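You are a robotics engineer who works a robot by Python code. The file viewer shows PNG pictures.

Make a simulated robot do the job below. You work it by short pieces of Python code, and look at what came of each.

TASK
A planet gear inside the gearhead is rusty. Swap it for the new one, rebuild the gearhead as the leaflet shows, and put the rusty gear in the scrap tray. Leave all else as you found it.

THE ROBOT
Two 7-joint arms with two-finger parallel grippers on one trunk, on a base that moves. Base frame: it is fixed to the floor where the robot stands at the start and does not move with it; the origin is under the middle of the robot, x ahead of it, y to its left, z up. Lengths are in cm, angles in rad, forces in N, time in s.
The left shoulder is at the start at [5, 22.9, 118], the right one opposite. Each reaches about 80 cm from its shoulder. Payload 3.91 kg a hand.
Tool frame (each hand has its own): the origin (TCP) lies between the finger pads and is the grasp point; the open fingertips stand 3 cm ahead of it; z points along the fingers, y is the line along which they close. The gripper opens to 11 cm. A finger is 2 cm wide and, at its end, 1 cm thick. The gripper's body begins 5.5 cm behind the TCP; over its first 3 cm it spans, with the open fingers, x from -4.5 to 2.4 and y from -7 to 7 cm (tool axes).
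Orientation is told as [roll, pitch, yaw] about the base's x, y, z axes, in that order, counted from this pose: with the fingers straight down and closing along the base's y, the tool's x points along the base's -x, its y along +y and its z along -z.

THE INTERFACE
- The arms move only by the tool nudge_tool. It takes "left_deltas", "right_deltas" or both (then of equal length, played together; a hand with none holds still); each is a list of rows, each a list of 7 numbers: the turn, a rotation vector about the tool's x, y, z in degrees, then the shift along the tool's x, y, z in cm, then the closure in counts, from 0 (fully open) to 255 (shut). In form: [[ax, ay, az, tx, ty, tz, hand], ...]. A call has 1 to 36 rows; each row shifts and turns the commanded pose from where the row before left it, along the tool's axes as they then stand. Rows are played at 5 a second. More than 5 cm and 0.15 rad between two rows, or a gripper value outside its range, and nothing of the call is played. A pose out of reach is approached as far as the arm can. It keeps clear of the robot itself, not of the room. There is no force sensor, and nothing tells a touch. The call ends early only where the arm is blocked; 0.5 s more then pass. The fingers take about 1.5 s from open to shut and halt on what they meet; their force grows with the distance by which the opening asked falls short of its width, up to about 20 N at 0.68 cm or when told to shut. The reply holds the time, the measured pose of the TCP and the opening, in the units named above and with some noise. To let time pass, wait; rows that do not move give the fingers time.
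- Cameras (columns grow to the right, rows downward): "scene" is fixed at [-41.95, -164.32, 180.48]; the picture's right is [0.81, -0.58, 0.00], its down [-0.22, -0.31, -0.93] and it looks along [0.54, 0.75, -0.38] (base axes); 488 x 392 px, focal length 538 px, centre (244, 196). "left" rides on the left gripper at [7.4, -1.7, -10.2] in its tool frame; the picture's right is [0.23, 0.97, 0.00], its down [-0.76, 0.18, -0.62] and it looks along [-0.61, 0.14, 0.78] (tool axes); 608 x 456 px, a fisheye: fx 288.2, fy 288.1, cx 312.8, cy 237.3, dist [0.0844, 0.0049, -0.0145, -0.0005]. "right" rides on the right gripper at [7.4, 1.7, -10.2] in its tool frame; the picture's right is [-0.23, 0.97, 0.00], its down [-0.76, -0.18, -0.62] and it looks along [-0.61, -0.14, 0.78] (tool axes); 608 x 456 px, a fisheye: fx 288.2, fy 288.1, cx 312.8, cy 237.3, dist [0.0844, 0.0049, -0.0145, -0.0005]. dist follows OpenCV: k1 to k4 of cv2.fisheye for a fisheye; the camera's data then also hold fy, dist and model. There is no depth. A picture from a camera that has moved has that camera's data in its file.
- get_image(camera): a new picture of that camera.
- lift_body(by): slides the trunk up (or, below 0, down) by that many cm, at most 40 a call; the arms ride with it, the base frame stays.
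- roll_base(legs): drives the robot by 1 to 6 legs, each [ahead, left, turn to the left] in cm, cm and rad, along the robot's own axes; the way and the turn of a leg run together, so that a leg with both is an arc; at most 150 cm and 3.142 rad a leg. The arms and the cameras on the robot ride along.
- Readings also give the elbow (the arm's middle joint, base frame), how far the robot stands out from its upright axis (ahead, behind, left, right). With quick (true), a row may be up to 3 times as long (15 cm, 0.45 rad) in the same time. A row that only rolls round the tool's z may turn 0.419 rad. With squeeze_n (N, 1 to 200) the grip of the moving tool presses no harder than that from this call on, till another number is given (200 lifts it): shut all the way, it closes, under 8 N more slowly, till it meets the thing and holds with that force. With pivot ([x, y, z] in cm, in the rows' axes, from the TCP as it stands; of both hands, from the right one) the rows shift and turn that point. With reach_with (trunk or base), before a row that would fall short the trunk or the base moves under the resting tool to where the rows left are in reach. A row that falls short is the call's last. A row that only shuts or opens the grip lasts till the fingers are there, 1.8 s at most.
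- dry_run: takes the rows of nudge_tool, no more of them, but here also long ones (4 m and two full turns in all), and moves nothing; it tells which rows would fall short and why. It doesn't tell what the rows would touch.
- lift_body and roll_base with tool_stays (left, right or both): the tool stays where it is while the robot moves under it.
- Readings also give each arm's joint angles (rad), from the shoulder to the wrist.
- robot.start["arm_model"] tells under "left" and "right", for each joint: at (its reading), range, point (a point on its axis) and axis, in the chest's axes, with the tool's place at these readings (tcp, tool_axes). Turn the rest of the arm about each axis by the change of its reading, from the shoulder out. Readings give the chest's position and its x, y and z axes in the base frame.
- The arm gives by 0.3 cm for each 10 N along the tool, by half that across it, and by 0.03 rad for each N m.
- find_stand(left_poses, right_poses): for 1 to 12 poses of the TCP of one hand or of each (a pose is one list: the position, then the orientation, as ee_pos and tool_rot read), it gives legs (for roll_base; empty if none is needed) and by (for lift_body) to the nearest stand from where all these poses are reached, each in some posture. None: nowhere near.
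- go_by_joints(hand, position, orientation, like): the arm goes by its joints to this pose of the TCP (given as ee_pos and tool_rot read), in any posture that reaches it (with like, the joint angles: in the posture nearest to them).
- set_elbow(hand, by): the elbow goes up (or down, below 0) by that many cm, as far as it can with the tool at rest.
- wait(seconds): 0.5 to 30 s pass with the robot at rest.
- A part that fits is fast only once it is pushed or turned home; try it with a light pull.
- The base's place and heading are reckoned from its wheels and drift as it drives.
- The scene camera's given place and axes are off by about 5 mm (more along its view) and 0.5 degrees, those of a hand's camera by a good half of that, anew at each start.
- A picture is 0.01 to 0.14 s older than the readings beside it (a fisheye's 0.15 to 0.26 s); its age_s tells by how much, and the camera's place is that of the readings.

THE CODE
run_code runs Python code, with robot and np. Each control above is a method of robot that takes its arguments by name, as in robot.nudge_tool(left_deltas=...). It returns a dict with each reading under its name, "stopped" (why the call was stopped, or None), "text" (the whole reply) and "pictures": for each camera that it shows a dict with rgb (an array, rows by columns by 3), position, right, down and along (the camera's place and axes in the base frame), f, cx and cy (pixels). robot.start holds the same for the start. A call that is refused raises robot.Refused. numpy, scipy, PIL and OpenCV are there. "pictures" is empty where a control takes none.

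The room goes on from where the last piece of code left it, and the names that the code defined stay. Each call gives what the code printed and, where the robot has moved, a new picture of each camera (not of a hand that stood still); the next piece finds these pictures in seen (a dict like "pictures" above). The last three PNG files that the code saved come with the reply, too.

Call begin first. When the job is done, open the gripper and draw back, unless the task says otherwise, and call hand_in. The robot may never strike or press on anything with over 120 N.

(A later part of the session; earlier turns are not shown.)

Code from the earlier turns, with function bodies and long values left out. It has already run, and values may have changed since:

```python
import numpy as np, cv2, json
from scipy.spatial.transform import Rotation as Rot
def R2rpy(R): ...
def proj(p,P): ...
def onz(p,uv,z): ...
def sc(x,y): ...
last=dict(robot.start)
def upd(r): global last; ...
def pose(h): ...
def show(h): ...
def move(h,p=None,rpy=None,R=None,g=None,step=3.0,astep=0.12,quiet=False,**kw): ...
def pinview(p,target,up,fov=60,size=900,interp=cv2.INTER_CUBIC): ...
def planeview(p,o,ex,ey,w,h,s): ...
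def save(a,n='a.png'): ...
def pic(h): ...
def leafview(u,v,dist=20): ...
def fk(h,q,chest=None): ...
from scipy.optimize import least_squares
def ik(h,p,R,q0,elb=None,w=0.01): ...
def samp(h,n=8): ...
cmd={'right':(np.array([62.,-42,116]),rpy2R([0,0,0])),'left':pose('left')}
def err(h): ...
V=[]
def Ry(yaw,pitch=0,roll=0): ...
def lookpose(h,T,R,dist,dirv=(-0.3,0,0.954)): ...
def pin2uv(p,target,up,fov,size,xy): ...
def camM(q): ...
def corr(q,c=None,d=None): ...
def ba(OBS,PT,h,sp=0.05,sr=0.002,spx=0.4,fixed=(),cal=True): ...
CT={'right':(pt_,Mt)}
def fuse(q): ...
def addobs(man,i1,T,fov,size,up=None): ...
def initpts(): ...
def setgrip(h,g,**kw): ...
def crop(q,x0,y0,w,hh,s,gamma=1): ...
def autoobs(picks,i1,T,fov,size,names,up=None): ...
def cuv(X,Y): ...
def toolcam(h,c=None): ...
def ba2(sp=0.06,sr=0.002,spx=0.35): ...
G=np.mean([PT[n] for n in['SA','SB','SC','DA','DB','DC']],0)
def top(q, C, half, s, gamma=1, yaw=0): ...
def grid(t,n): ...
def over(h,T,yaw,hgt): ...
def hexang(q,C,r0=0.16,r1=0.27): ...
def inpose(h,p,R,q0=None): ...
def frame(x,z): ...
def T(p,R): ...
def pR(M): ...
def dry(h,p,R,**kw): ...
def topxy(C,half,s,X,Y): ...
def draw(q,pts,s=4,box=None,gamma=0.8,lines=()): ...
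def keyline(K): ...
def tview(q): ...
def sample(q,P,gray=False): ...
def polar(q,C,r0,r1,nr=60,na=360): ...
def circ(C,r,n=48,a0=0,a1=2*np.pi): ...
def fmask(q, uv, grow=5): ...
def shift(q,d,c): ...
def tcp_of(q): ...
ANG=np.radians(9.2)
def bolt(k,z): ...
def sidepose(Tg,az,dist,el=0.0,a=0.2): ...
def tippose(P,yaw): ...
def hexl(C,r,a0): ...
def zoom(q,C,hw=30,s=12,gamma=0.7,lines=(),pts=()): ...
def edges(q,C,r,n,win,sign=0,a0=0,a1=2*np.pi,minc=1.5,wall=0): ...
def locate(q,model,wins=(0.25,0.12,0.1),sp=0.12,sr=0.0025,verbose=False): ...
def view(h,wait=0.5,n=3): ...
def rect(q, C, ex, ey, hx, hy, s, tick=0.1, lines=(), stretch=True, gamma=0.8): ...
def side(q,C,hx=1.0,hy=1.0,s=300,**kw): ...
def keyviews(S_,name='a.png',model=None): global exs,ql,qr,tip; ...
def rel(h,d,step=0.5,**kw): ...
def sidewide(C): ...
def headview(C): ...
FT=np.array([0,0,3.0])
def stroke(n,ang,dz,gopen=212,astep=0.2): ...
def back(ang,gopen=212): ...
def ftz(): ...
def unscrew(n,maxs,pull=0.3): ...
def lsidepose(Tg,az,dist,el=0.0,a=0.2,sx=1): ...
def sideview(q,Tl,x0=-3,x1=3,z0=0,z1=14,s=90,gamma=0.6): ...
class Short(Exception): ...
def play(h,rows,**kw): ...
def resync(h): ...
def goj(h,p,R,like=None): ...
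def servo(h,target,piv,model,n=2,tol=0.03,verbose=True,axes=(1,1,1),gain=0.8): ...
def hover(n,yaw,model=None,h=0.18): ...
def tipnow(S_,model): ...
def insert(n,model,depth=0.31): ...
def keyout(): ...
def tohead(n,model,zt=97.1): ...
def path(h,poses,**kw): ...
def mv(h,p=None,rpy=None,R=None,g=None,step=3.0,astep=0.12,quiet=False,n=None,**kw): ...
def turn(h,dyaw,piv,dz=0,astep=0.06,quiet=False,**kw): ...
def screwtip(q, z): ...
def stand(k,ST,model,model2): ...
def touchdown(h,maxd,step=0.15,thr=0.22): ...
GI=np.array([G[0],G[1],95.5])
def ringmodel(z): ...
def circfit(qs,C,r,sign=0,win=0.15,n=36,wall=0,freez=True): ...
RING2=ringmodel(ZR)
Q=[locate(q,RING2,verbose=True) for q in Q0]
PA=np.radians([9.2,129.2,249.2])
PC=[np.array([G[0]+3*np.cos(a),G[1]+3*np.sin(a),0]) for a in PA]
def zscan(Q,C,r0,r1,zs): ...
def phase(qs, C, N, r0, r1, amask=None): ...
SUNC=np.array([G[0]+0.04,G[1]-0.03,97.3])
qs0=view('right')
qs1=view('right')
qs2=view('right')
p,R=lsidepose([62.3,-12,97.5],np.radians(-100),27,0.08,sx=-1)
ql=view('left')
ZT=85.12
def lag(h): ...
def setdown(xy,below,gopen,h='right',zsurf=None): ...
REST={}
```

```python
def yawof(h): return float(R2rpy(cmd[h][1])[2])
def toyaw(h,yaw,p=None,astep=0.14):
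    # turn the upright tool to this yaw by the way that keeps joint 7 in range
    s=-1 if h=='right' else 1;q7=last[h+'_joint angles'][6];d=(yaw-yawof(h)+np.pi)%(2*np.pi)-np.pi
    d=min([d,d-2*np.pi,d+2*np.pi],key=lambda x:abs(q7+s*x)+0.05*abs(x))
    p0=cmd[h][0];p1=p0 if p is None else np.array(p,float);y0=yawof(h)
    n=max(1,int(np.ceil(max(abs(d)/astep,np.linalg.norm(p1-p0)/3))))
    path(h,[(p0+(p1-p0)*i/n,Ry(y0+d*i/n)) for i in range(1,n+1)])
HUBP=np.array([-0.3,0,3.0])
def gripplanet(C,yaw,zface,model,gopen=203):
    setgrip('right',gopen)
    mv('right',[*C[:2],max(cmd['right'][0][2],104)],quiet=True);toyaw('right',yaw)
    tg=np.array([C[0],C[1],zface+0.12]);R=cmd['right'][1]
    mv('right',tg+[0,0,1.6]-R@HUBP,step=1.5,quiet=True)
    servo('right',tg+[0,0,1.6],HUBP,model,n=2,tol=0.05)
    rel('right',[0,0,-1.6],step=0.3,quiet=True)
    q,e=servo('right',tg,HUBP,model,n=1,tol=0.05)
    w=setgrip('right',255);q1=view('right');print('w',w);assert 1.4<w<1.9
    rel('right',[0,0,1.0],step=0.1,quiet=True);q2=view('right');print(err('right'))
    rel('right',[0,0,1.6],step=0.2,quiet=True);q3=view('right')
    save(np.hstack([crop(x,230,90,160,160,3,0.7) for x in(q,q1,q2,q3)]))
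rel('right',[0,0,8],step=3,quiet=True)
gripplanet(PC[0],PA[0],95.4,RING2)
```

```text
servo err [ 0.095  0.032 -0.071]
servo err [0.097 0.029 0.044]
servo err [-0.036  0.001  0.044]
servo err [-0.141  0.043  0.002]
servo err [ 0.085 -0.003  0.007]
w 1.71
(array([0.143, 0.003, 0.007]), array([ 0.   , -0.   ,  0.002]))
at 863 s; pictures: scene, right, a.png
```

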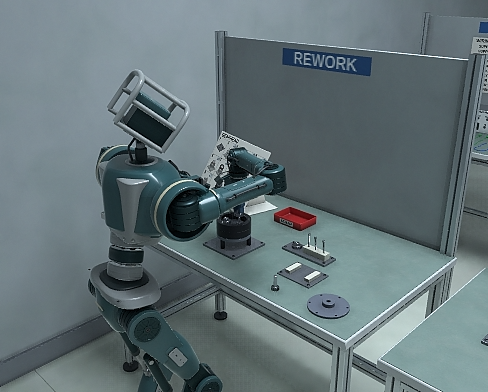

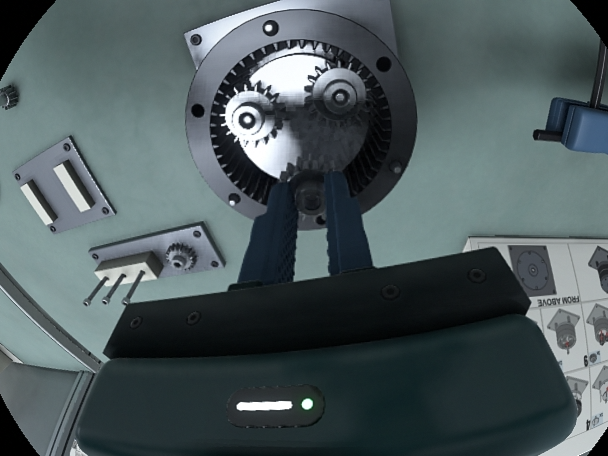

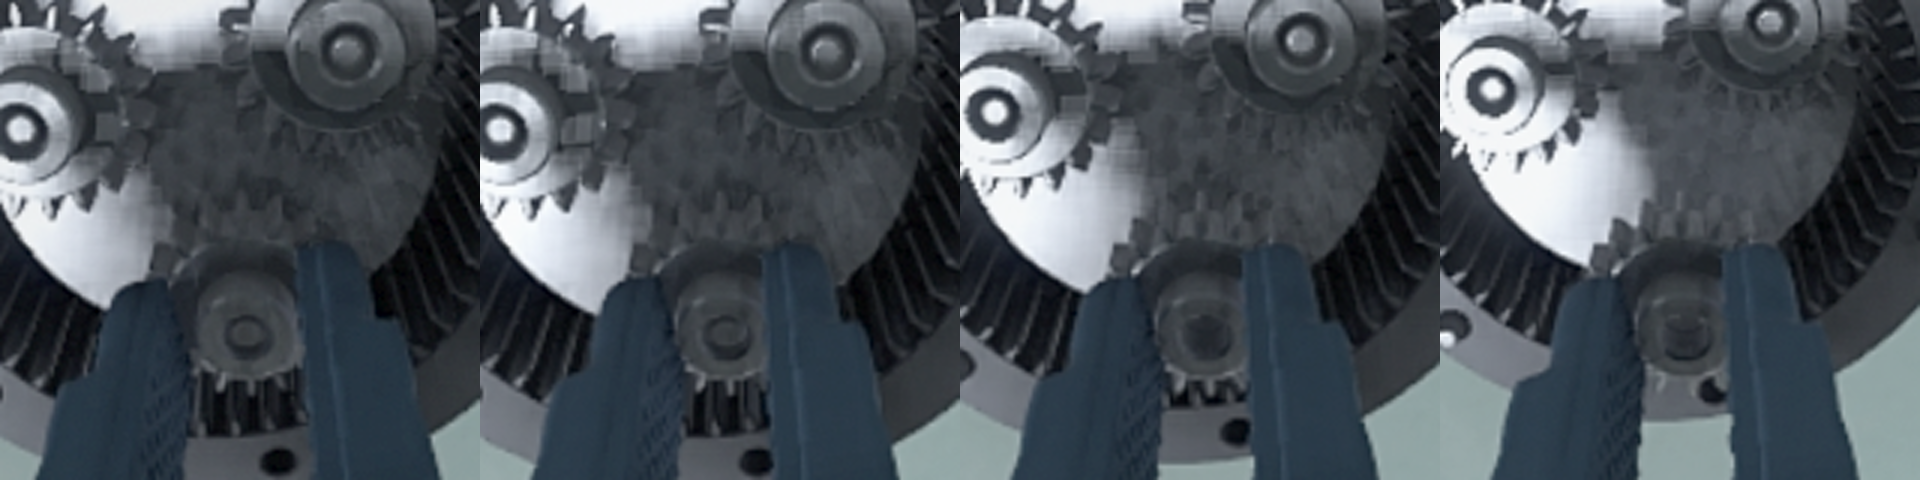

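```python
rel('right',[0,0,2.5],step=1,quiet=True)
ql=view('left');C=cmd['right'][0]+cmd['right'][1]@HUBP
save(side(ql,C-[0,0,1],4,3,150,stretch=False,gamma=0.6)[0],'b.png')
SPOT=[np.array([54,-38.5]),np.array([53,-32.5]),np.array([52,-26.5])]
def park(k,name,below=4.3,spot=None):
    xy=SPOT[k] if spot is None else spot
    z=cmd['right'][0][2];toyaw('right',-1.41,[*xy,max(z,104)])
    REST[name],q=setdown(xy,below,200);rel('right',[0,0,3],step=2,quiet=True);q=view('right');rel('right',[0,0,10],step=3,quiet=True);return q
q=park(0,'p0');save(zoom(q,np.array([*SPOT[0],86.3]),45,7),'c.png')
gripplanet(PC[1],PA[1],95.4,RING2)
```

```text
lag 0.07076662996984595 [np.float64(-0.11), np.float64(-0.04), np.float64(-0.07), np.float64(-0.11), np.float64(0.02), np.float64(0.14), np.float64(0.29)] cmd z 89.03365045152364 expected 89.42
servo err [-0.059  0.057  0.037]
servo err [ 0.034 -0.001 -0.039]
servo err [ 0.027  0.002 -0.077]
servo err [ 0.027  0.002 -0.06 ]
w 1.62
(array([-0.075,  0.129, -0.013]), array([-0.002, -0.001, -0.   ]))
at 906 s; pictures: scene, right, b.png, c.png, a.png
```

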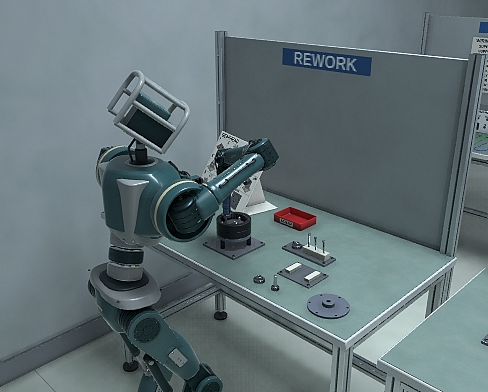

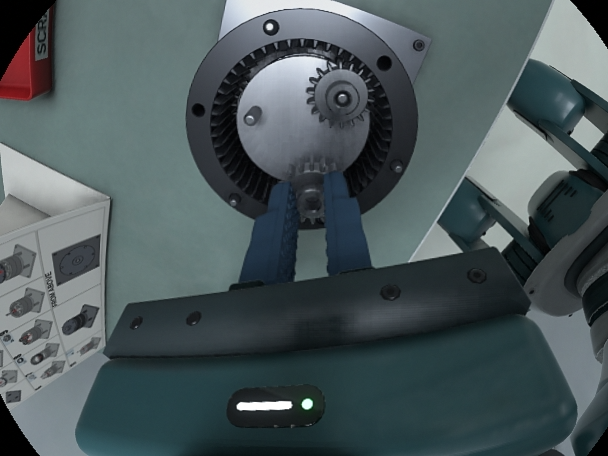

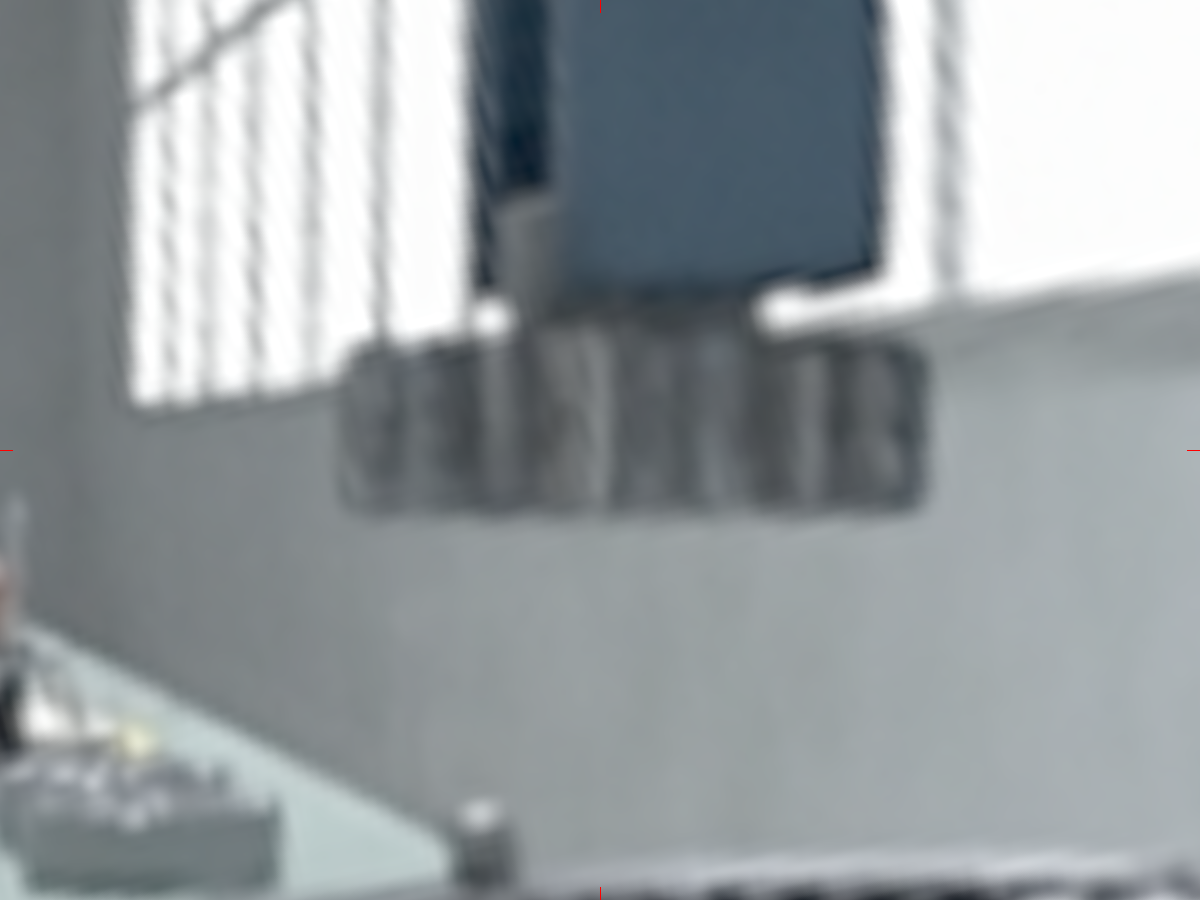

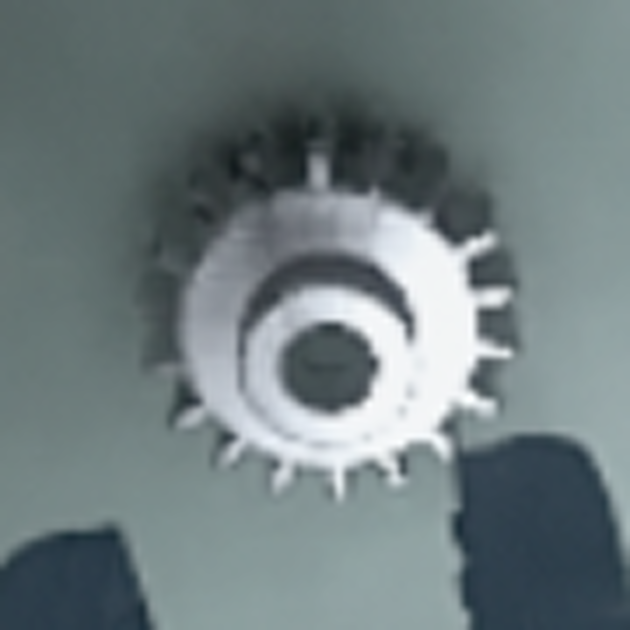

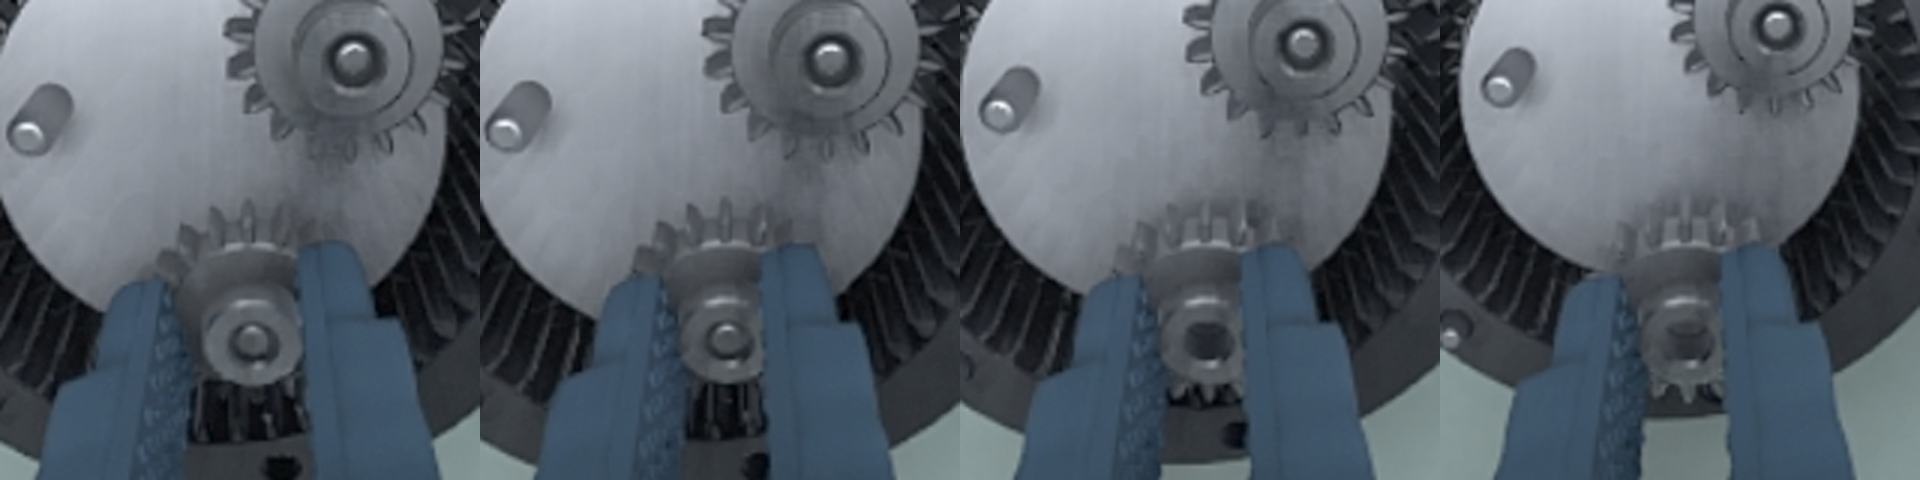

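```python
rel('right',[0,0,2.5],step=1,quiet=True)
qa=park(1,'p1')
gripplanet(PC[2],PA[2],95.4,RING2)
rel('right',[0,0,2.5],step=1,quiet=True)
qb=park(2,'p2')
save(np.hstack([zoom(qa,np.array([*SPOT[1],86.3]),45,6),zoom(qb,np.array([*SPOT[2],86.3]),45,6)]),'c.png')
setgrip('right',0)
i4=len(V)
for yaw,pit,dist in [(-1.3,0,19),(-1.3,0.3,18),(0.5,0.0,19)]:
    R=Ry(yaw,pit);p=lookpose('right',GI,R,dist);p[2]=max(p[2],104)
    mv('right',p,R=R,astep=0.14,quiet=True);view('right')
Q=[locate(corr(q),RING2) for q in V[i4:]]
save(grid([top(q,[G[0],G[1],94.2],7,46,0.6) for q in Q],3),'b.png')
for k in range(3): print(circfit(Q,PC[k]+[0,0,96.1],0.22,-1,0.12))
```

```text
lag -0.024282473670197646 [np.float64(-0.04), np.float64(0.03), np.float64(0.1), np.float64(-0.0), np.float64(0.12), np.float64(0.23)] cmd z 89.15369955498045 expected 89.42
servo err [-0.039  0.027  0.08 ]
servo err [ 0.053 -0.036  0.091]
servo err [-0.033  0.027 -0.009]
servo err [-0.031  0.041 -0.051]
servo err [-0.026  0.039 -0.044]
w 1.73
(array([-0.094,  0.16 , -0.143]), array([-0.001, -0.003,  0.001]))
lag -0.01933199652255979 [np.float64(0.15), np.float64(0.07), np.float64(0.05), np.float64(0.11), np.float64(0.05), np.float64(0.16), np.float64(0.3)] cmd z 89.03374907801603 expected 89.42
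(array([ 65.297, -11.403,  96.024,   0.21 ]), np.float64(0.011711240630011388))
(array([60.44 , -9.58 , 96.09 ,  0.224]), np.float64(0.008830464483402162))
(array([ 61.27 , -14.686,  96.056,   0.199]), np.float64(0.012760054616268196))
at 978 s; pictures: scene, right, a.png, c.png, b.png
```

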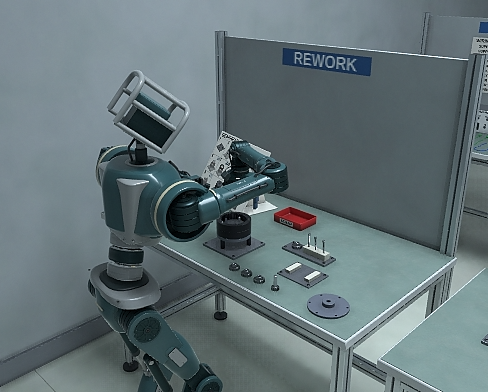

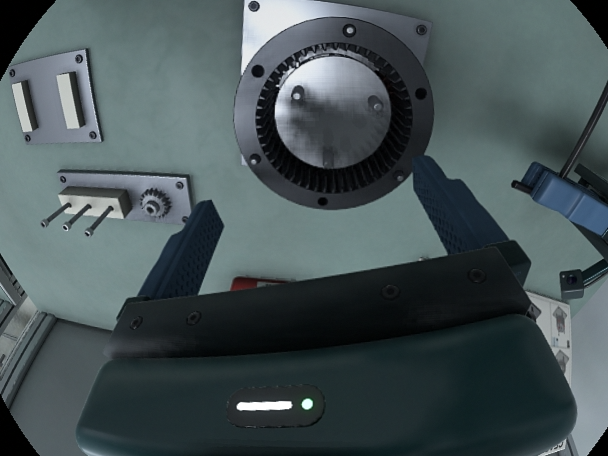

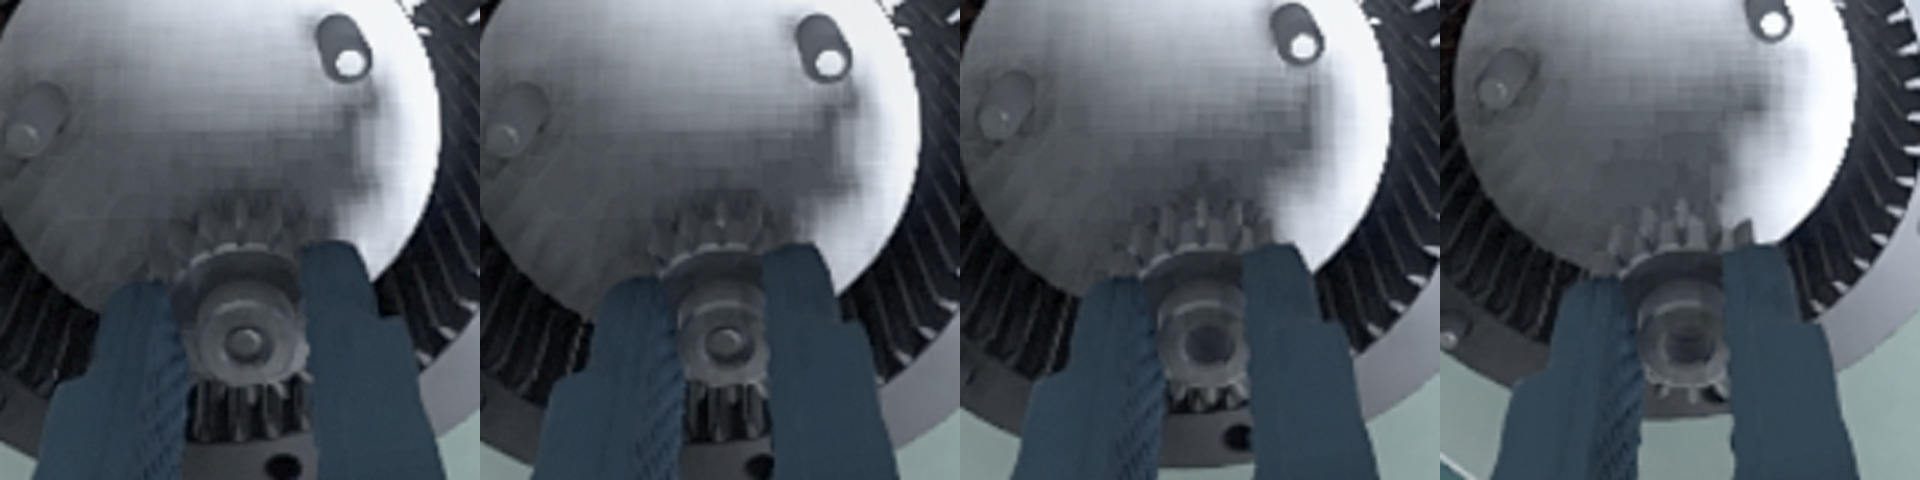

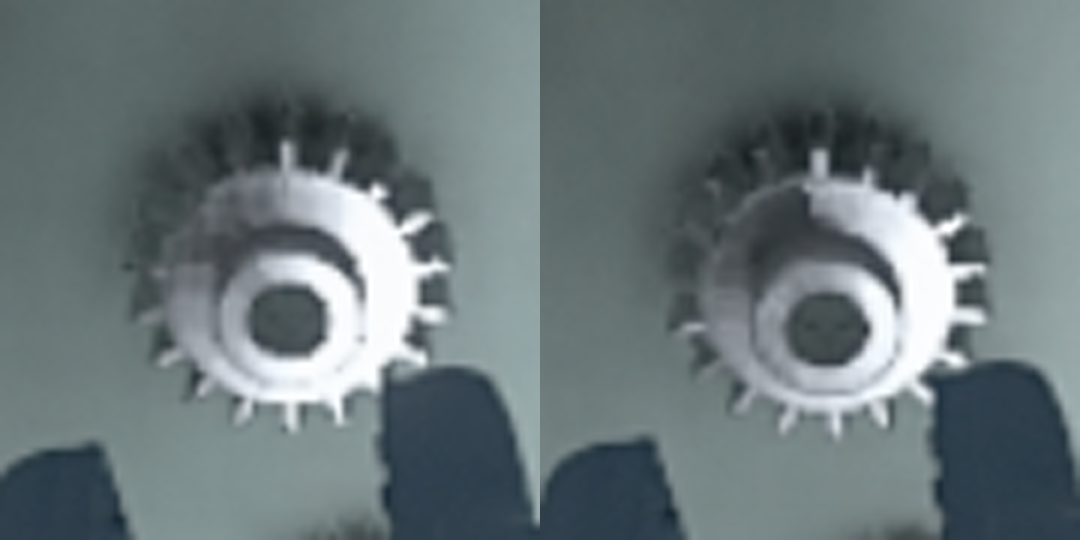

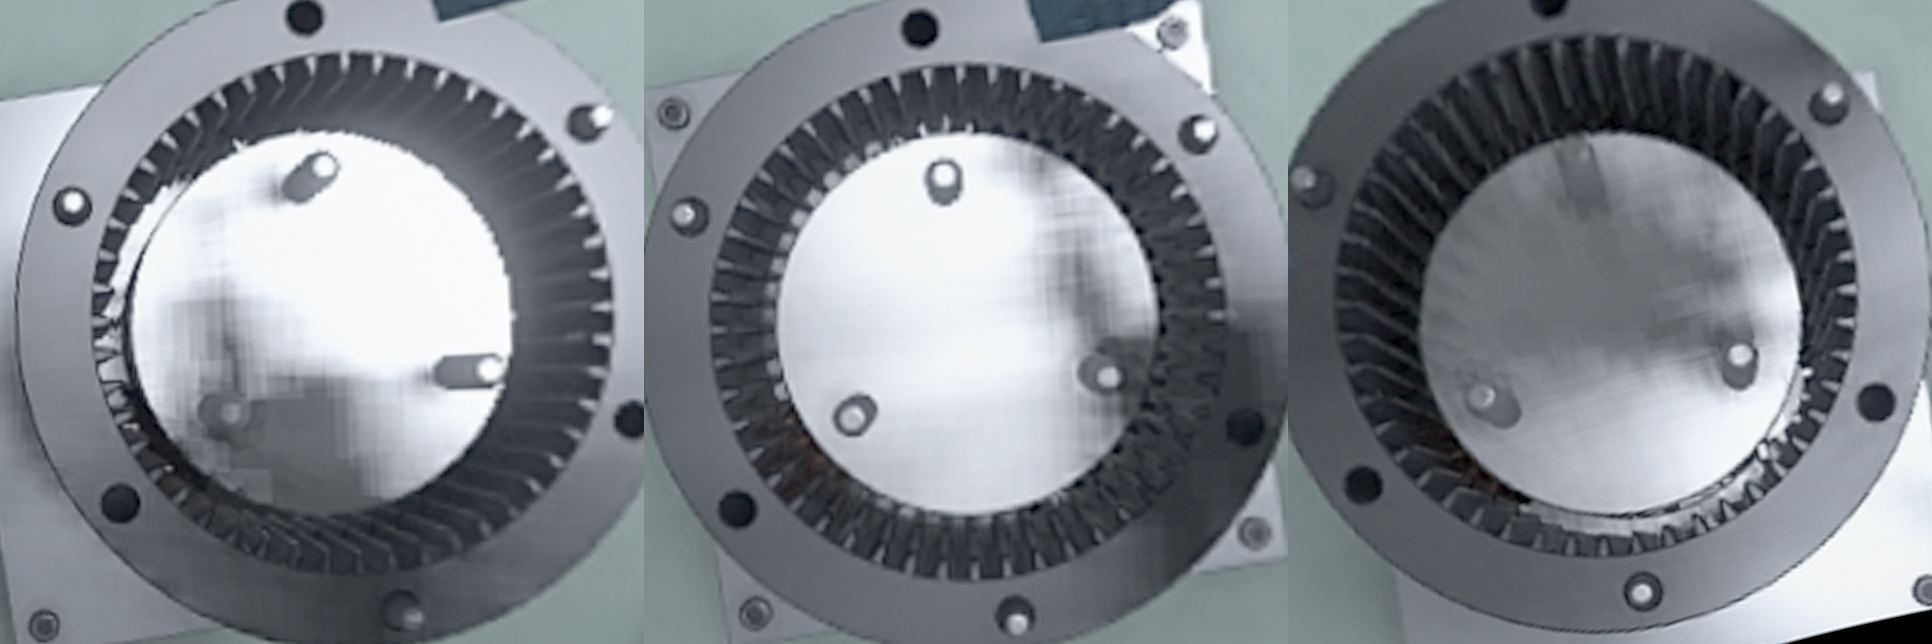

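```python
setgrip('right',118);print(last['right_gripper_width'])
mv('right',[*G[:2],104],R=Ry(ANG),quiet=True)
mv('right',[*G[:2],100.2],step=1.5,quiet=True)
tg=np.array([G[0],G[1],94.42])
servo('right',tg+[0,0,2.8],FT,RING2,n=2,tol=0.05)
setgrip('right',108)
rel('right',[0,0,-2.5],step=0.4,quiet=True)
q,e=servo('right',tg,FT,RING2,n=2,tol=0.05)
print(setgrip('right',95),setgrip('right',60),setgrip('right',0))
qr0=view('right');RING_POSE=(cmd['right'][0].copy(),cmd['right'][1].copy());l0=lag('right')
def lside(C,hx=8,hy=3,s=100):
    return side(view('left',0,2),C,hx,hy,s,stretch=False,gamma=0.5)[0]
tl=[lside([G[0],G[1],95])]
for dz in(0.5,0.8):
    rel('right',[0,0,dz],step=0.1);upd(robot.wait(seconds=1));print('lag',lag('right')-l0);tl.append(lside([G[0],G[1],95]))
save(np.vstack(tl))
```

```text
5.96
servo err [ 0.17   0.084 -0.004]
servo err [ 0.062 -0.019  0.011]
servo err [-0.013  0.032  0.014]
servo err [-0.132  0.022  0.284]
servo err [0.002 0.049 0.096]
servo err [ 0.02  -0.083 -0.012]
6.93 7.1 7.1
right [62.31, -11.88, 97.53] [0.0, -0.001, 0.162] w 7.1 err [ 0.057  0.089 -0.348] [ 0.    -0.001  0.001]
lag -0.37999999823676234
right [62.34, -11.77, 98.36] [0.0, 0.001, 0.162] w 7.1 err [ 0.087  0.199 -0.318] [-0.     0.001  0.001]
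lag -0.43499999541557344
at 1016 s; pictures: scene, right, a.png
```

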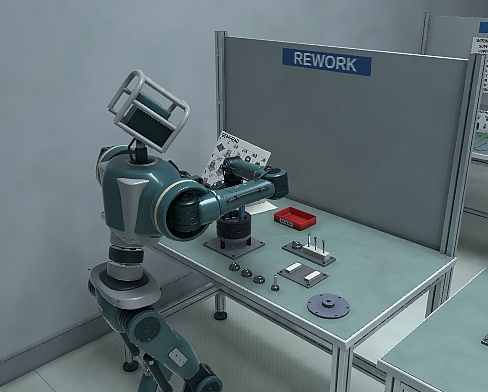

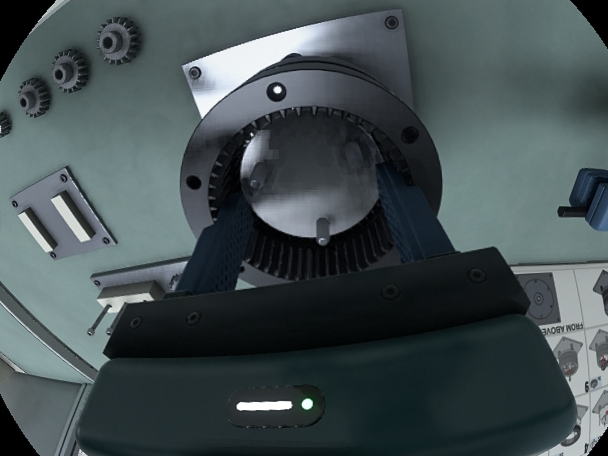

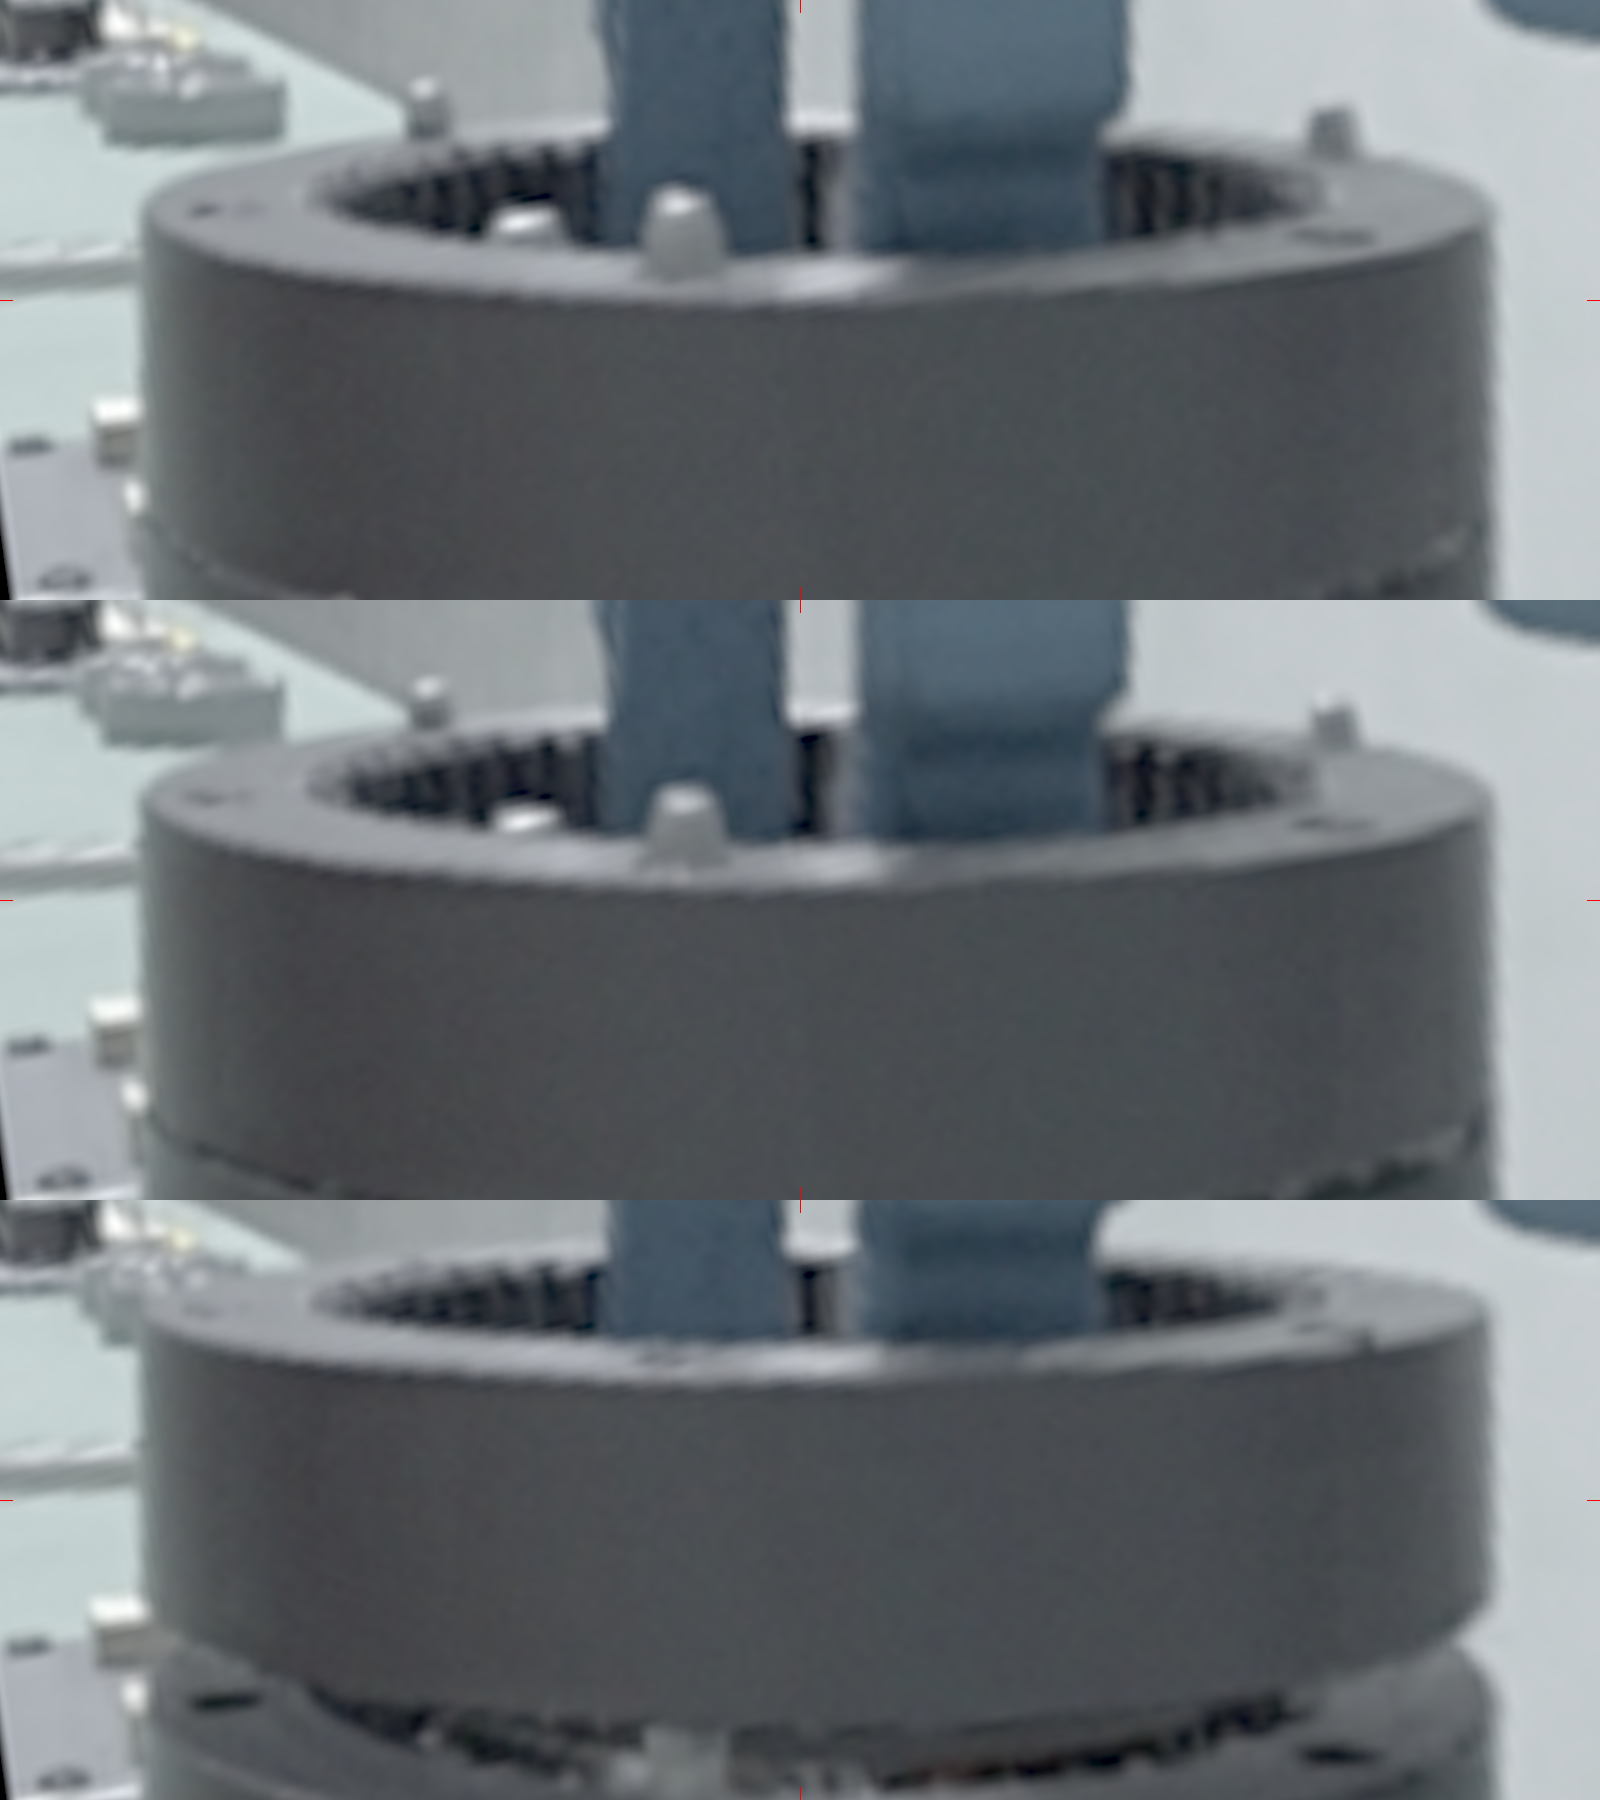

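```python
def ringinhand(q):
    tq=tview(q);tq.update(h='right',w=q['w']);tq.pop('_f',None)
    return tq
def heldfit(q,C,r,sign=0,wall=1,n=120,win=0.25):
    # circle of known radius held level in the hand: its centre in the tool frame
    tq=ringinhand(q);x=np.array(C,float)
    for w in(win,0.12,0.1):
        uv=edges(tq,x,r,n,w,sign,wall=wall)
        s=least_squares(lambda y:(np.linalg.norm(onz(tq,uv,y[2])[:,:2]-y[:2],axis=1)-r)/0.03,x,loss='cauchy');x=s.x
    return x,len(uv)
qa=view('right');print(heldfit(qr0,[0,0,1.12],6.57),heldfit(qa,[0,0,1.12],6.57))
for i in range(3):
    rel('right',[0,0,0.6],step=0.6,quiet=True);rel('right',[0,0,-0.6],step=0.6,quiet=True)
upd(robot.wait(seconds=12));qb=view('right');print(heldfit(qb,[0,0,1.12],6.57),last['right_gripper_width'],lag('right')-l0)
save(np.hstack([crop(x,170,60,280,230,2.3,0.6) for x in(qr0,qa,qb)]))
```

```text
(array([0.013, 0.005, 1.131]), 40) (array([0.016, 0.008, 1.14 ]), 40)
(array([0.014, 0.008, 1.149]), 39) 7.1 -0.48999999541557315
at 1038 s; pictures: scene, a.png
```

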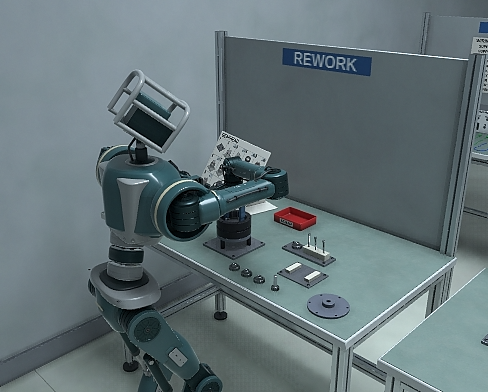

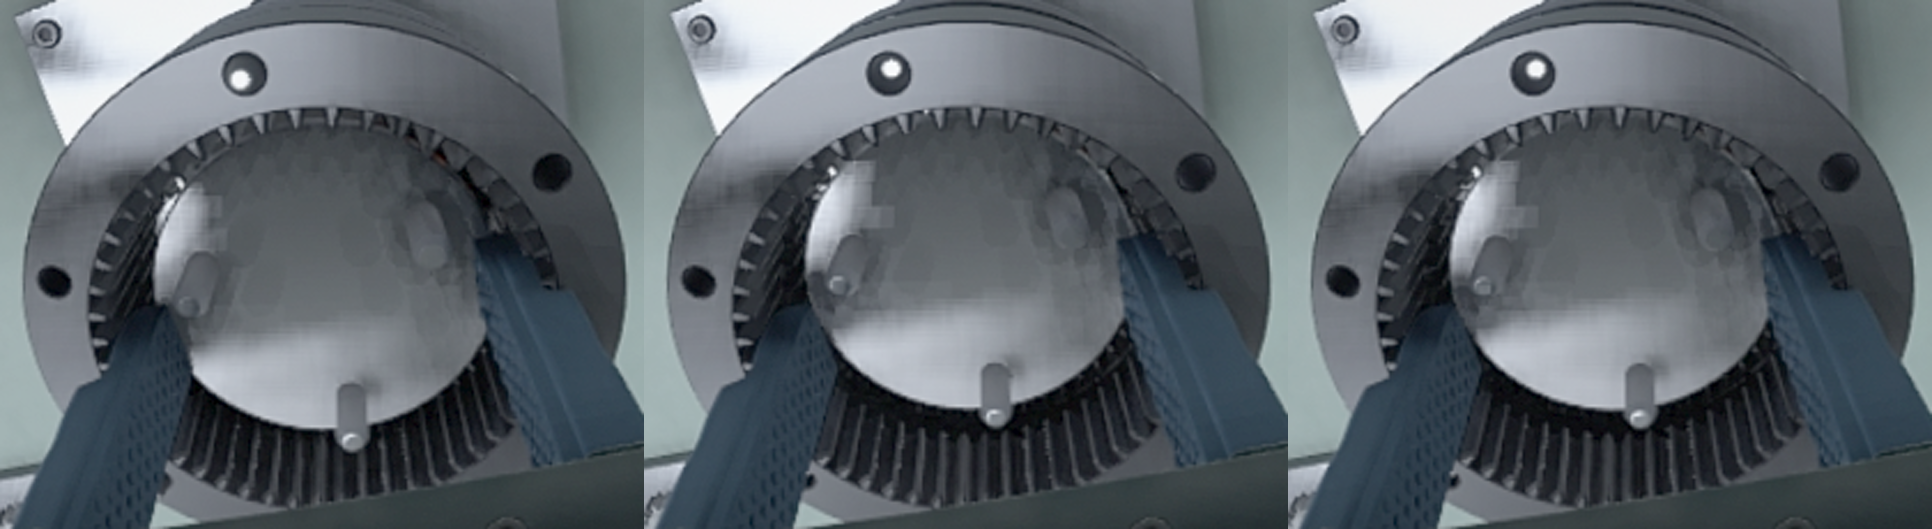

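```python
def smooth(h,p,R=None,vmax=1.5,amax=0.08):
    p0,Ra=cmd[h];p1=np.array(p,float);Rb=Ra if R is None else R;rv=Rot.from_matrix(Ra.T@Rb).as_rotvec()
    n=int(np.ceil(1.57*max(np.linalg.norm(p1-p0)/vmax,np.linalg.norm(rv)/amax)))+1
    s=(1-np.cos(np.pi*np.arange(1,n+1)/n))/2
    path(h,[(p0+(p1-p0)*t,Ra@Rot.from_rotvec(rv*t).as_matrix()) for t in s])
smooth('right',cmd['right'][0]+[0,0,4.8],vmax=0.3)
qa=view('right');print(heldfit(qa,[0,0,1.12],6.57),err('right'))
save(lside([G[0],G[1],96.5],8,5,90))
RP=np.array([77.,-62])
smooth('right',[68,-40,103.5],Ry(-0.4),vmax=1.6);smooth('right',[*RP,100],Ry(ANG-np.pi/3),vmax=1.6)
smooth('right',[*RP,90.4],vmax=0.9)
qa=view('right');print(heldfit(qa,[0,0,1.12],6.57),err('right'),last['right_joint angles'])
```

```text
(array([0.011, 0.009, 1.151]), 39) (array([ 0.047,  0.038, -0.318]), array([-0.002, -0.001, -0.001]))
(array([0.008, 0.011, 1.165]), 39) (array([ 0.075, -0.052, -0.433]), array([0.002, 0.001, 0.006])) [1.478, 0.881, -1.723, 0.983, -1.494, 1.353, -2.166]
at 1068 s; pictures: scene, right, a.png
```

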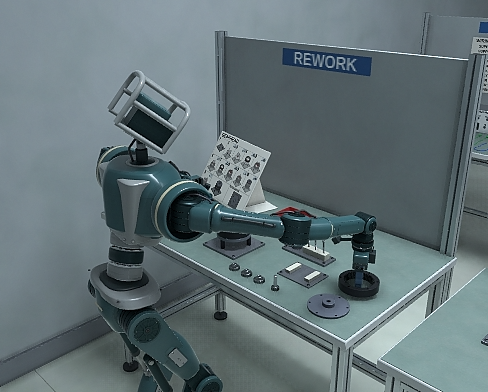

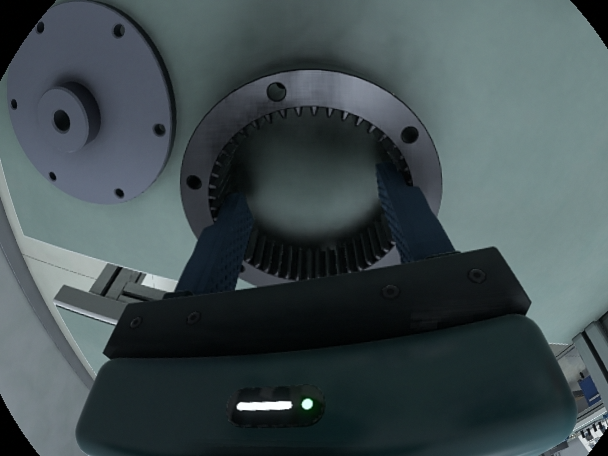

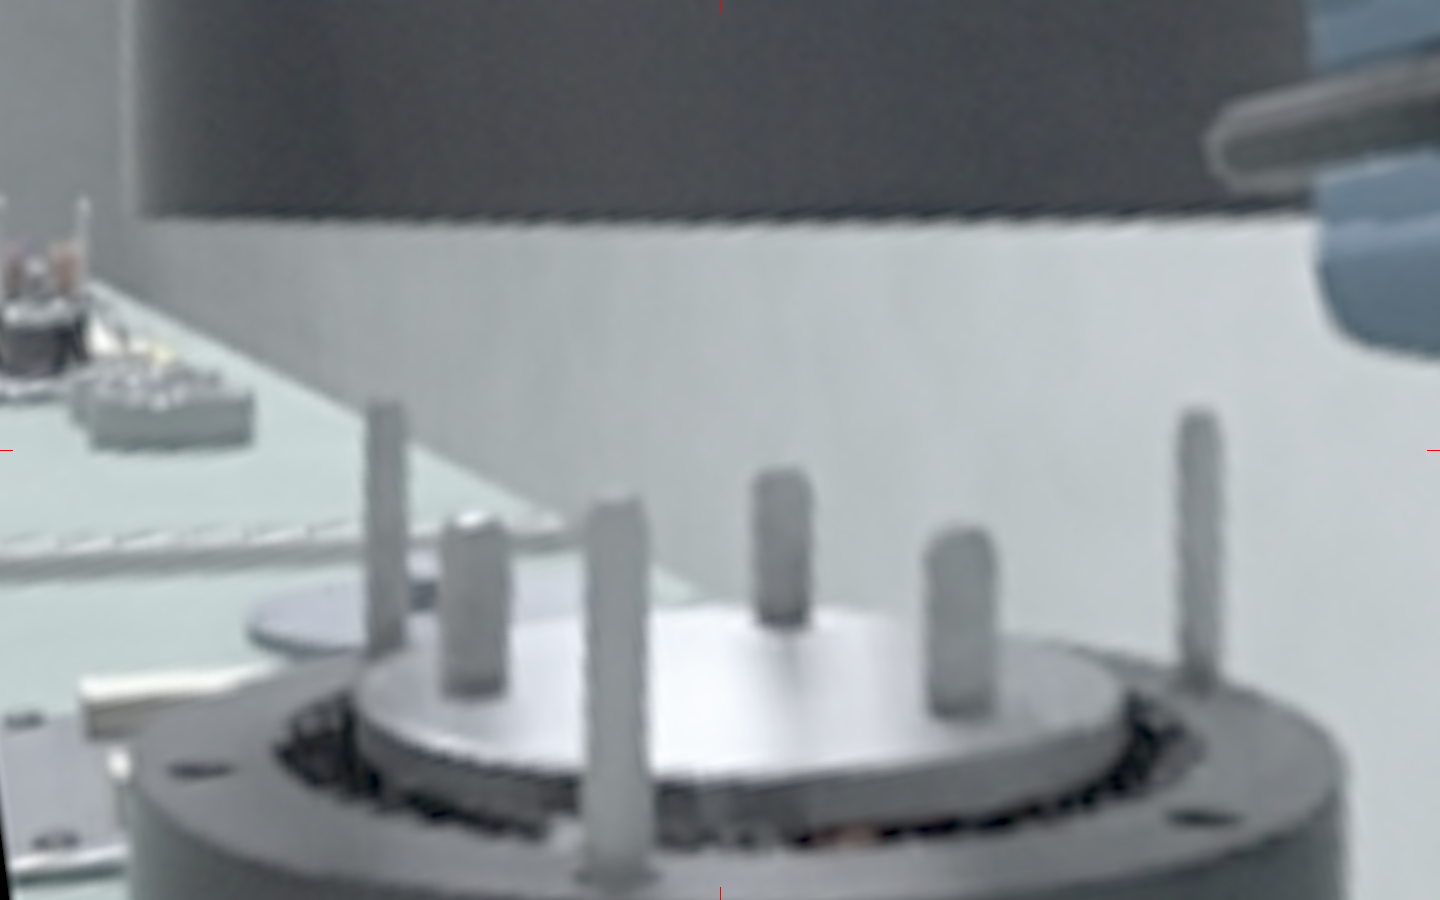

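```python
for i in range(10):
    rel('right',[0,0,-0.17],step=0.06,quiet=True);upd(robot.wait(seconds=0.5));l=lag('right');print(round(cmd['right'][0][2],2),round(l,2))
    if l>-0.02: break
REST['ring']=(cmd['right'][0].copy(),cmd['right'][1].copy());setgrip('right',112);view('right')
rel('right',[0,0,3],step=0.6,quiet=True);rel('right',[0,0,12],step=3,quiet=True)
setgrip('right',0)
mv('right',[66,-30,107],R=Ry(-0.6),quiet=True)
ZR1=93.4
i5=len(V);GI1=np.array([G[0],G[1],94])
for yaw,pit,dist in [(0.5,0.0,19),(-1.3,0.3,18),(-1.3,-0.15,20),(-3.0,0,19)]:
    R=Ry(yaw,pit);p=lookpose('right',GI1,R,dist);p[2]=max(p[2],102)
    mv('right',p,R=R,astep=0.14,quiet=True);view('right')
Q0=[corr(q) for q in V[i5:]]
for k in(0,2,4): print('hole',circfit(Q0,bolt(k,ZR1),0.37,1,0.18),bolt(k,ZR1))
RING1=ringmodel(ZR1)
Q=[locate(q,RING1,verbose=True) for q in Q0]
for k in range(3): print(circfit(Q,PC[k]+[0,0,96.1],0.22,-1,0.12))
save(grid([top(q,[G[0],G[1],ZR1],7,46,0.6) for q in Q],2),'b.png')
```

```text
90.23 -0.37
90.06 -0.4
89.89 -0.31
89.72 -0.35
89.55 -0.48
89.38 -0.32
89.21 -0.25
89.04 -0.08
88.87 0.09
hole (array([ 68.147, -10.972,  93.422,   0.389]), np.float64(0.027726266707602587)) [ 68.133 -10.93   93.4  ]
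hole (array([58.673, -7.354, 93.41 ,  0.367]), np.float64(0.02234798813630562)) [58.645 -7.326 93.4  ]
hole (array([ 60.303, -17.415,  93.461,   0.383]), np.float64(0.021422379215947307)) [ 60.267 -17.345  93.4  ]
locate [-0.026  0.085 -0.145] [ 0.407 -0.204  0.783] [113, 20, 20, 20] med 0.19
locate [ 0.058 -0.018 -0.12 ] [-0.527 -0.208  0.001] [107, 20, 20, 15] med 0.25
locate [ 0.082 -0.011 -0.155] [0.104 0.177 0.682] [82, 20, 18, 20] med 0.28
locate [-0.064  0.032 -0.086] [ 0.391  1.116 -0.492] [109, 20, 20, 12] med 0.21
(array([ 65.288, -11.414,  95.806,   0.218]), np.float64(0.010109862462225117))
(array([60.446, -9.568, 95.865,  0.208]), np.float64(0.015340877723735215))
(array([ 61.273, -14.685,  95.873,   0.215]), np.float64(0.01376902823267434))
at 1109 s; pictures: scene, right, b.png
```

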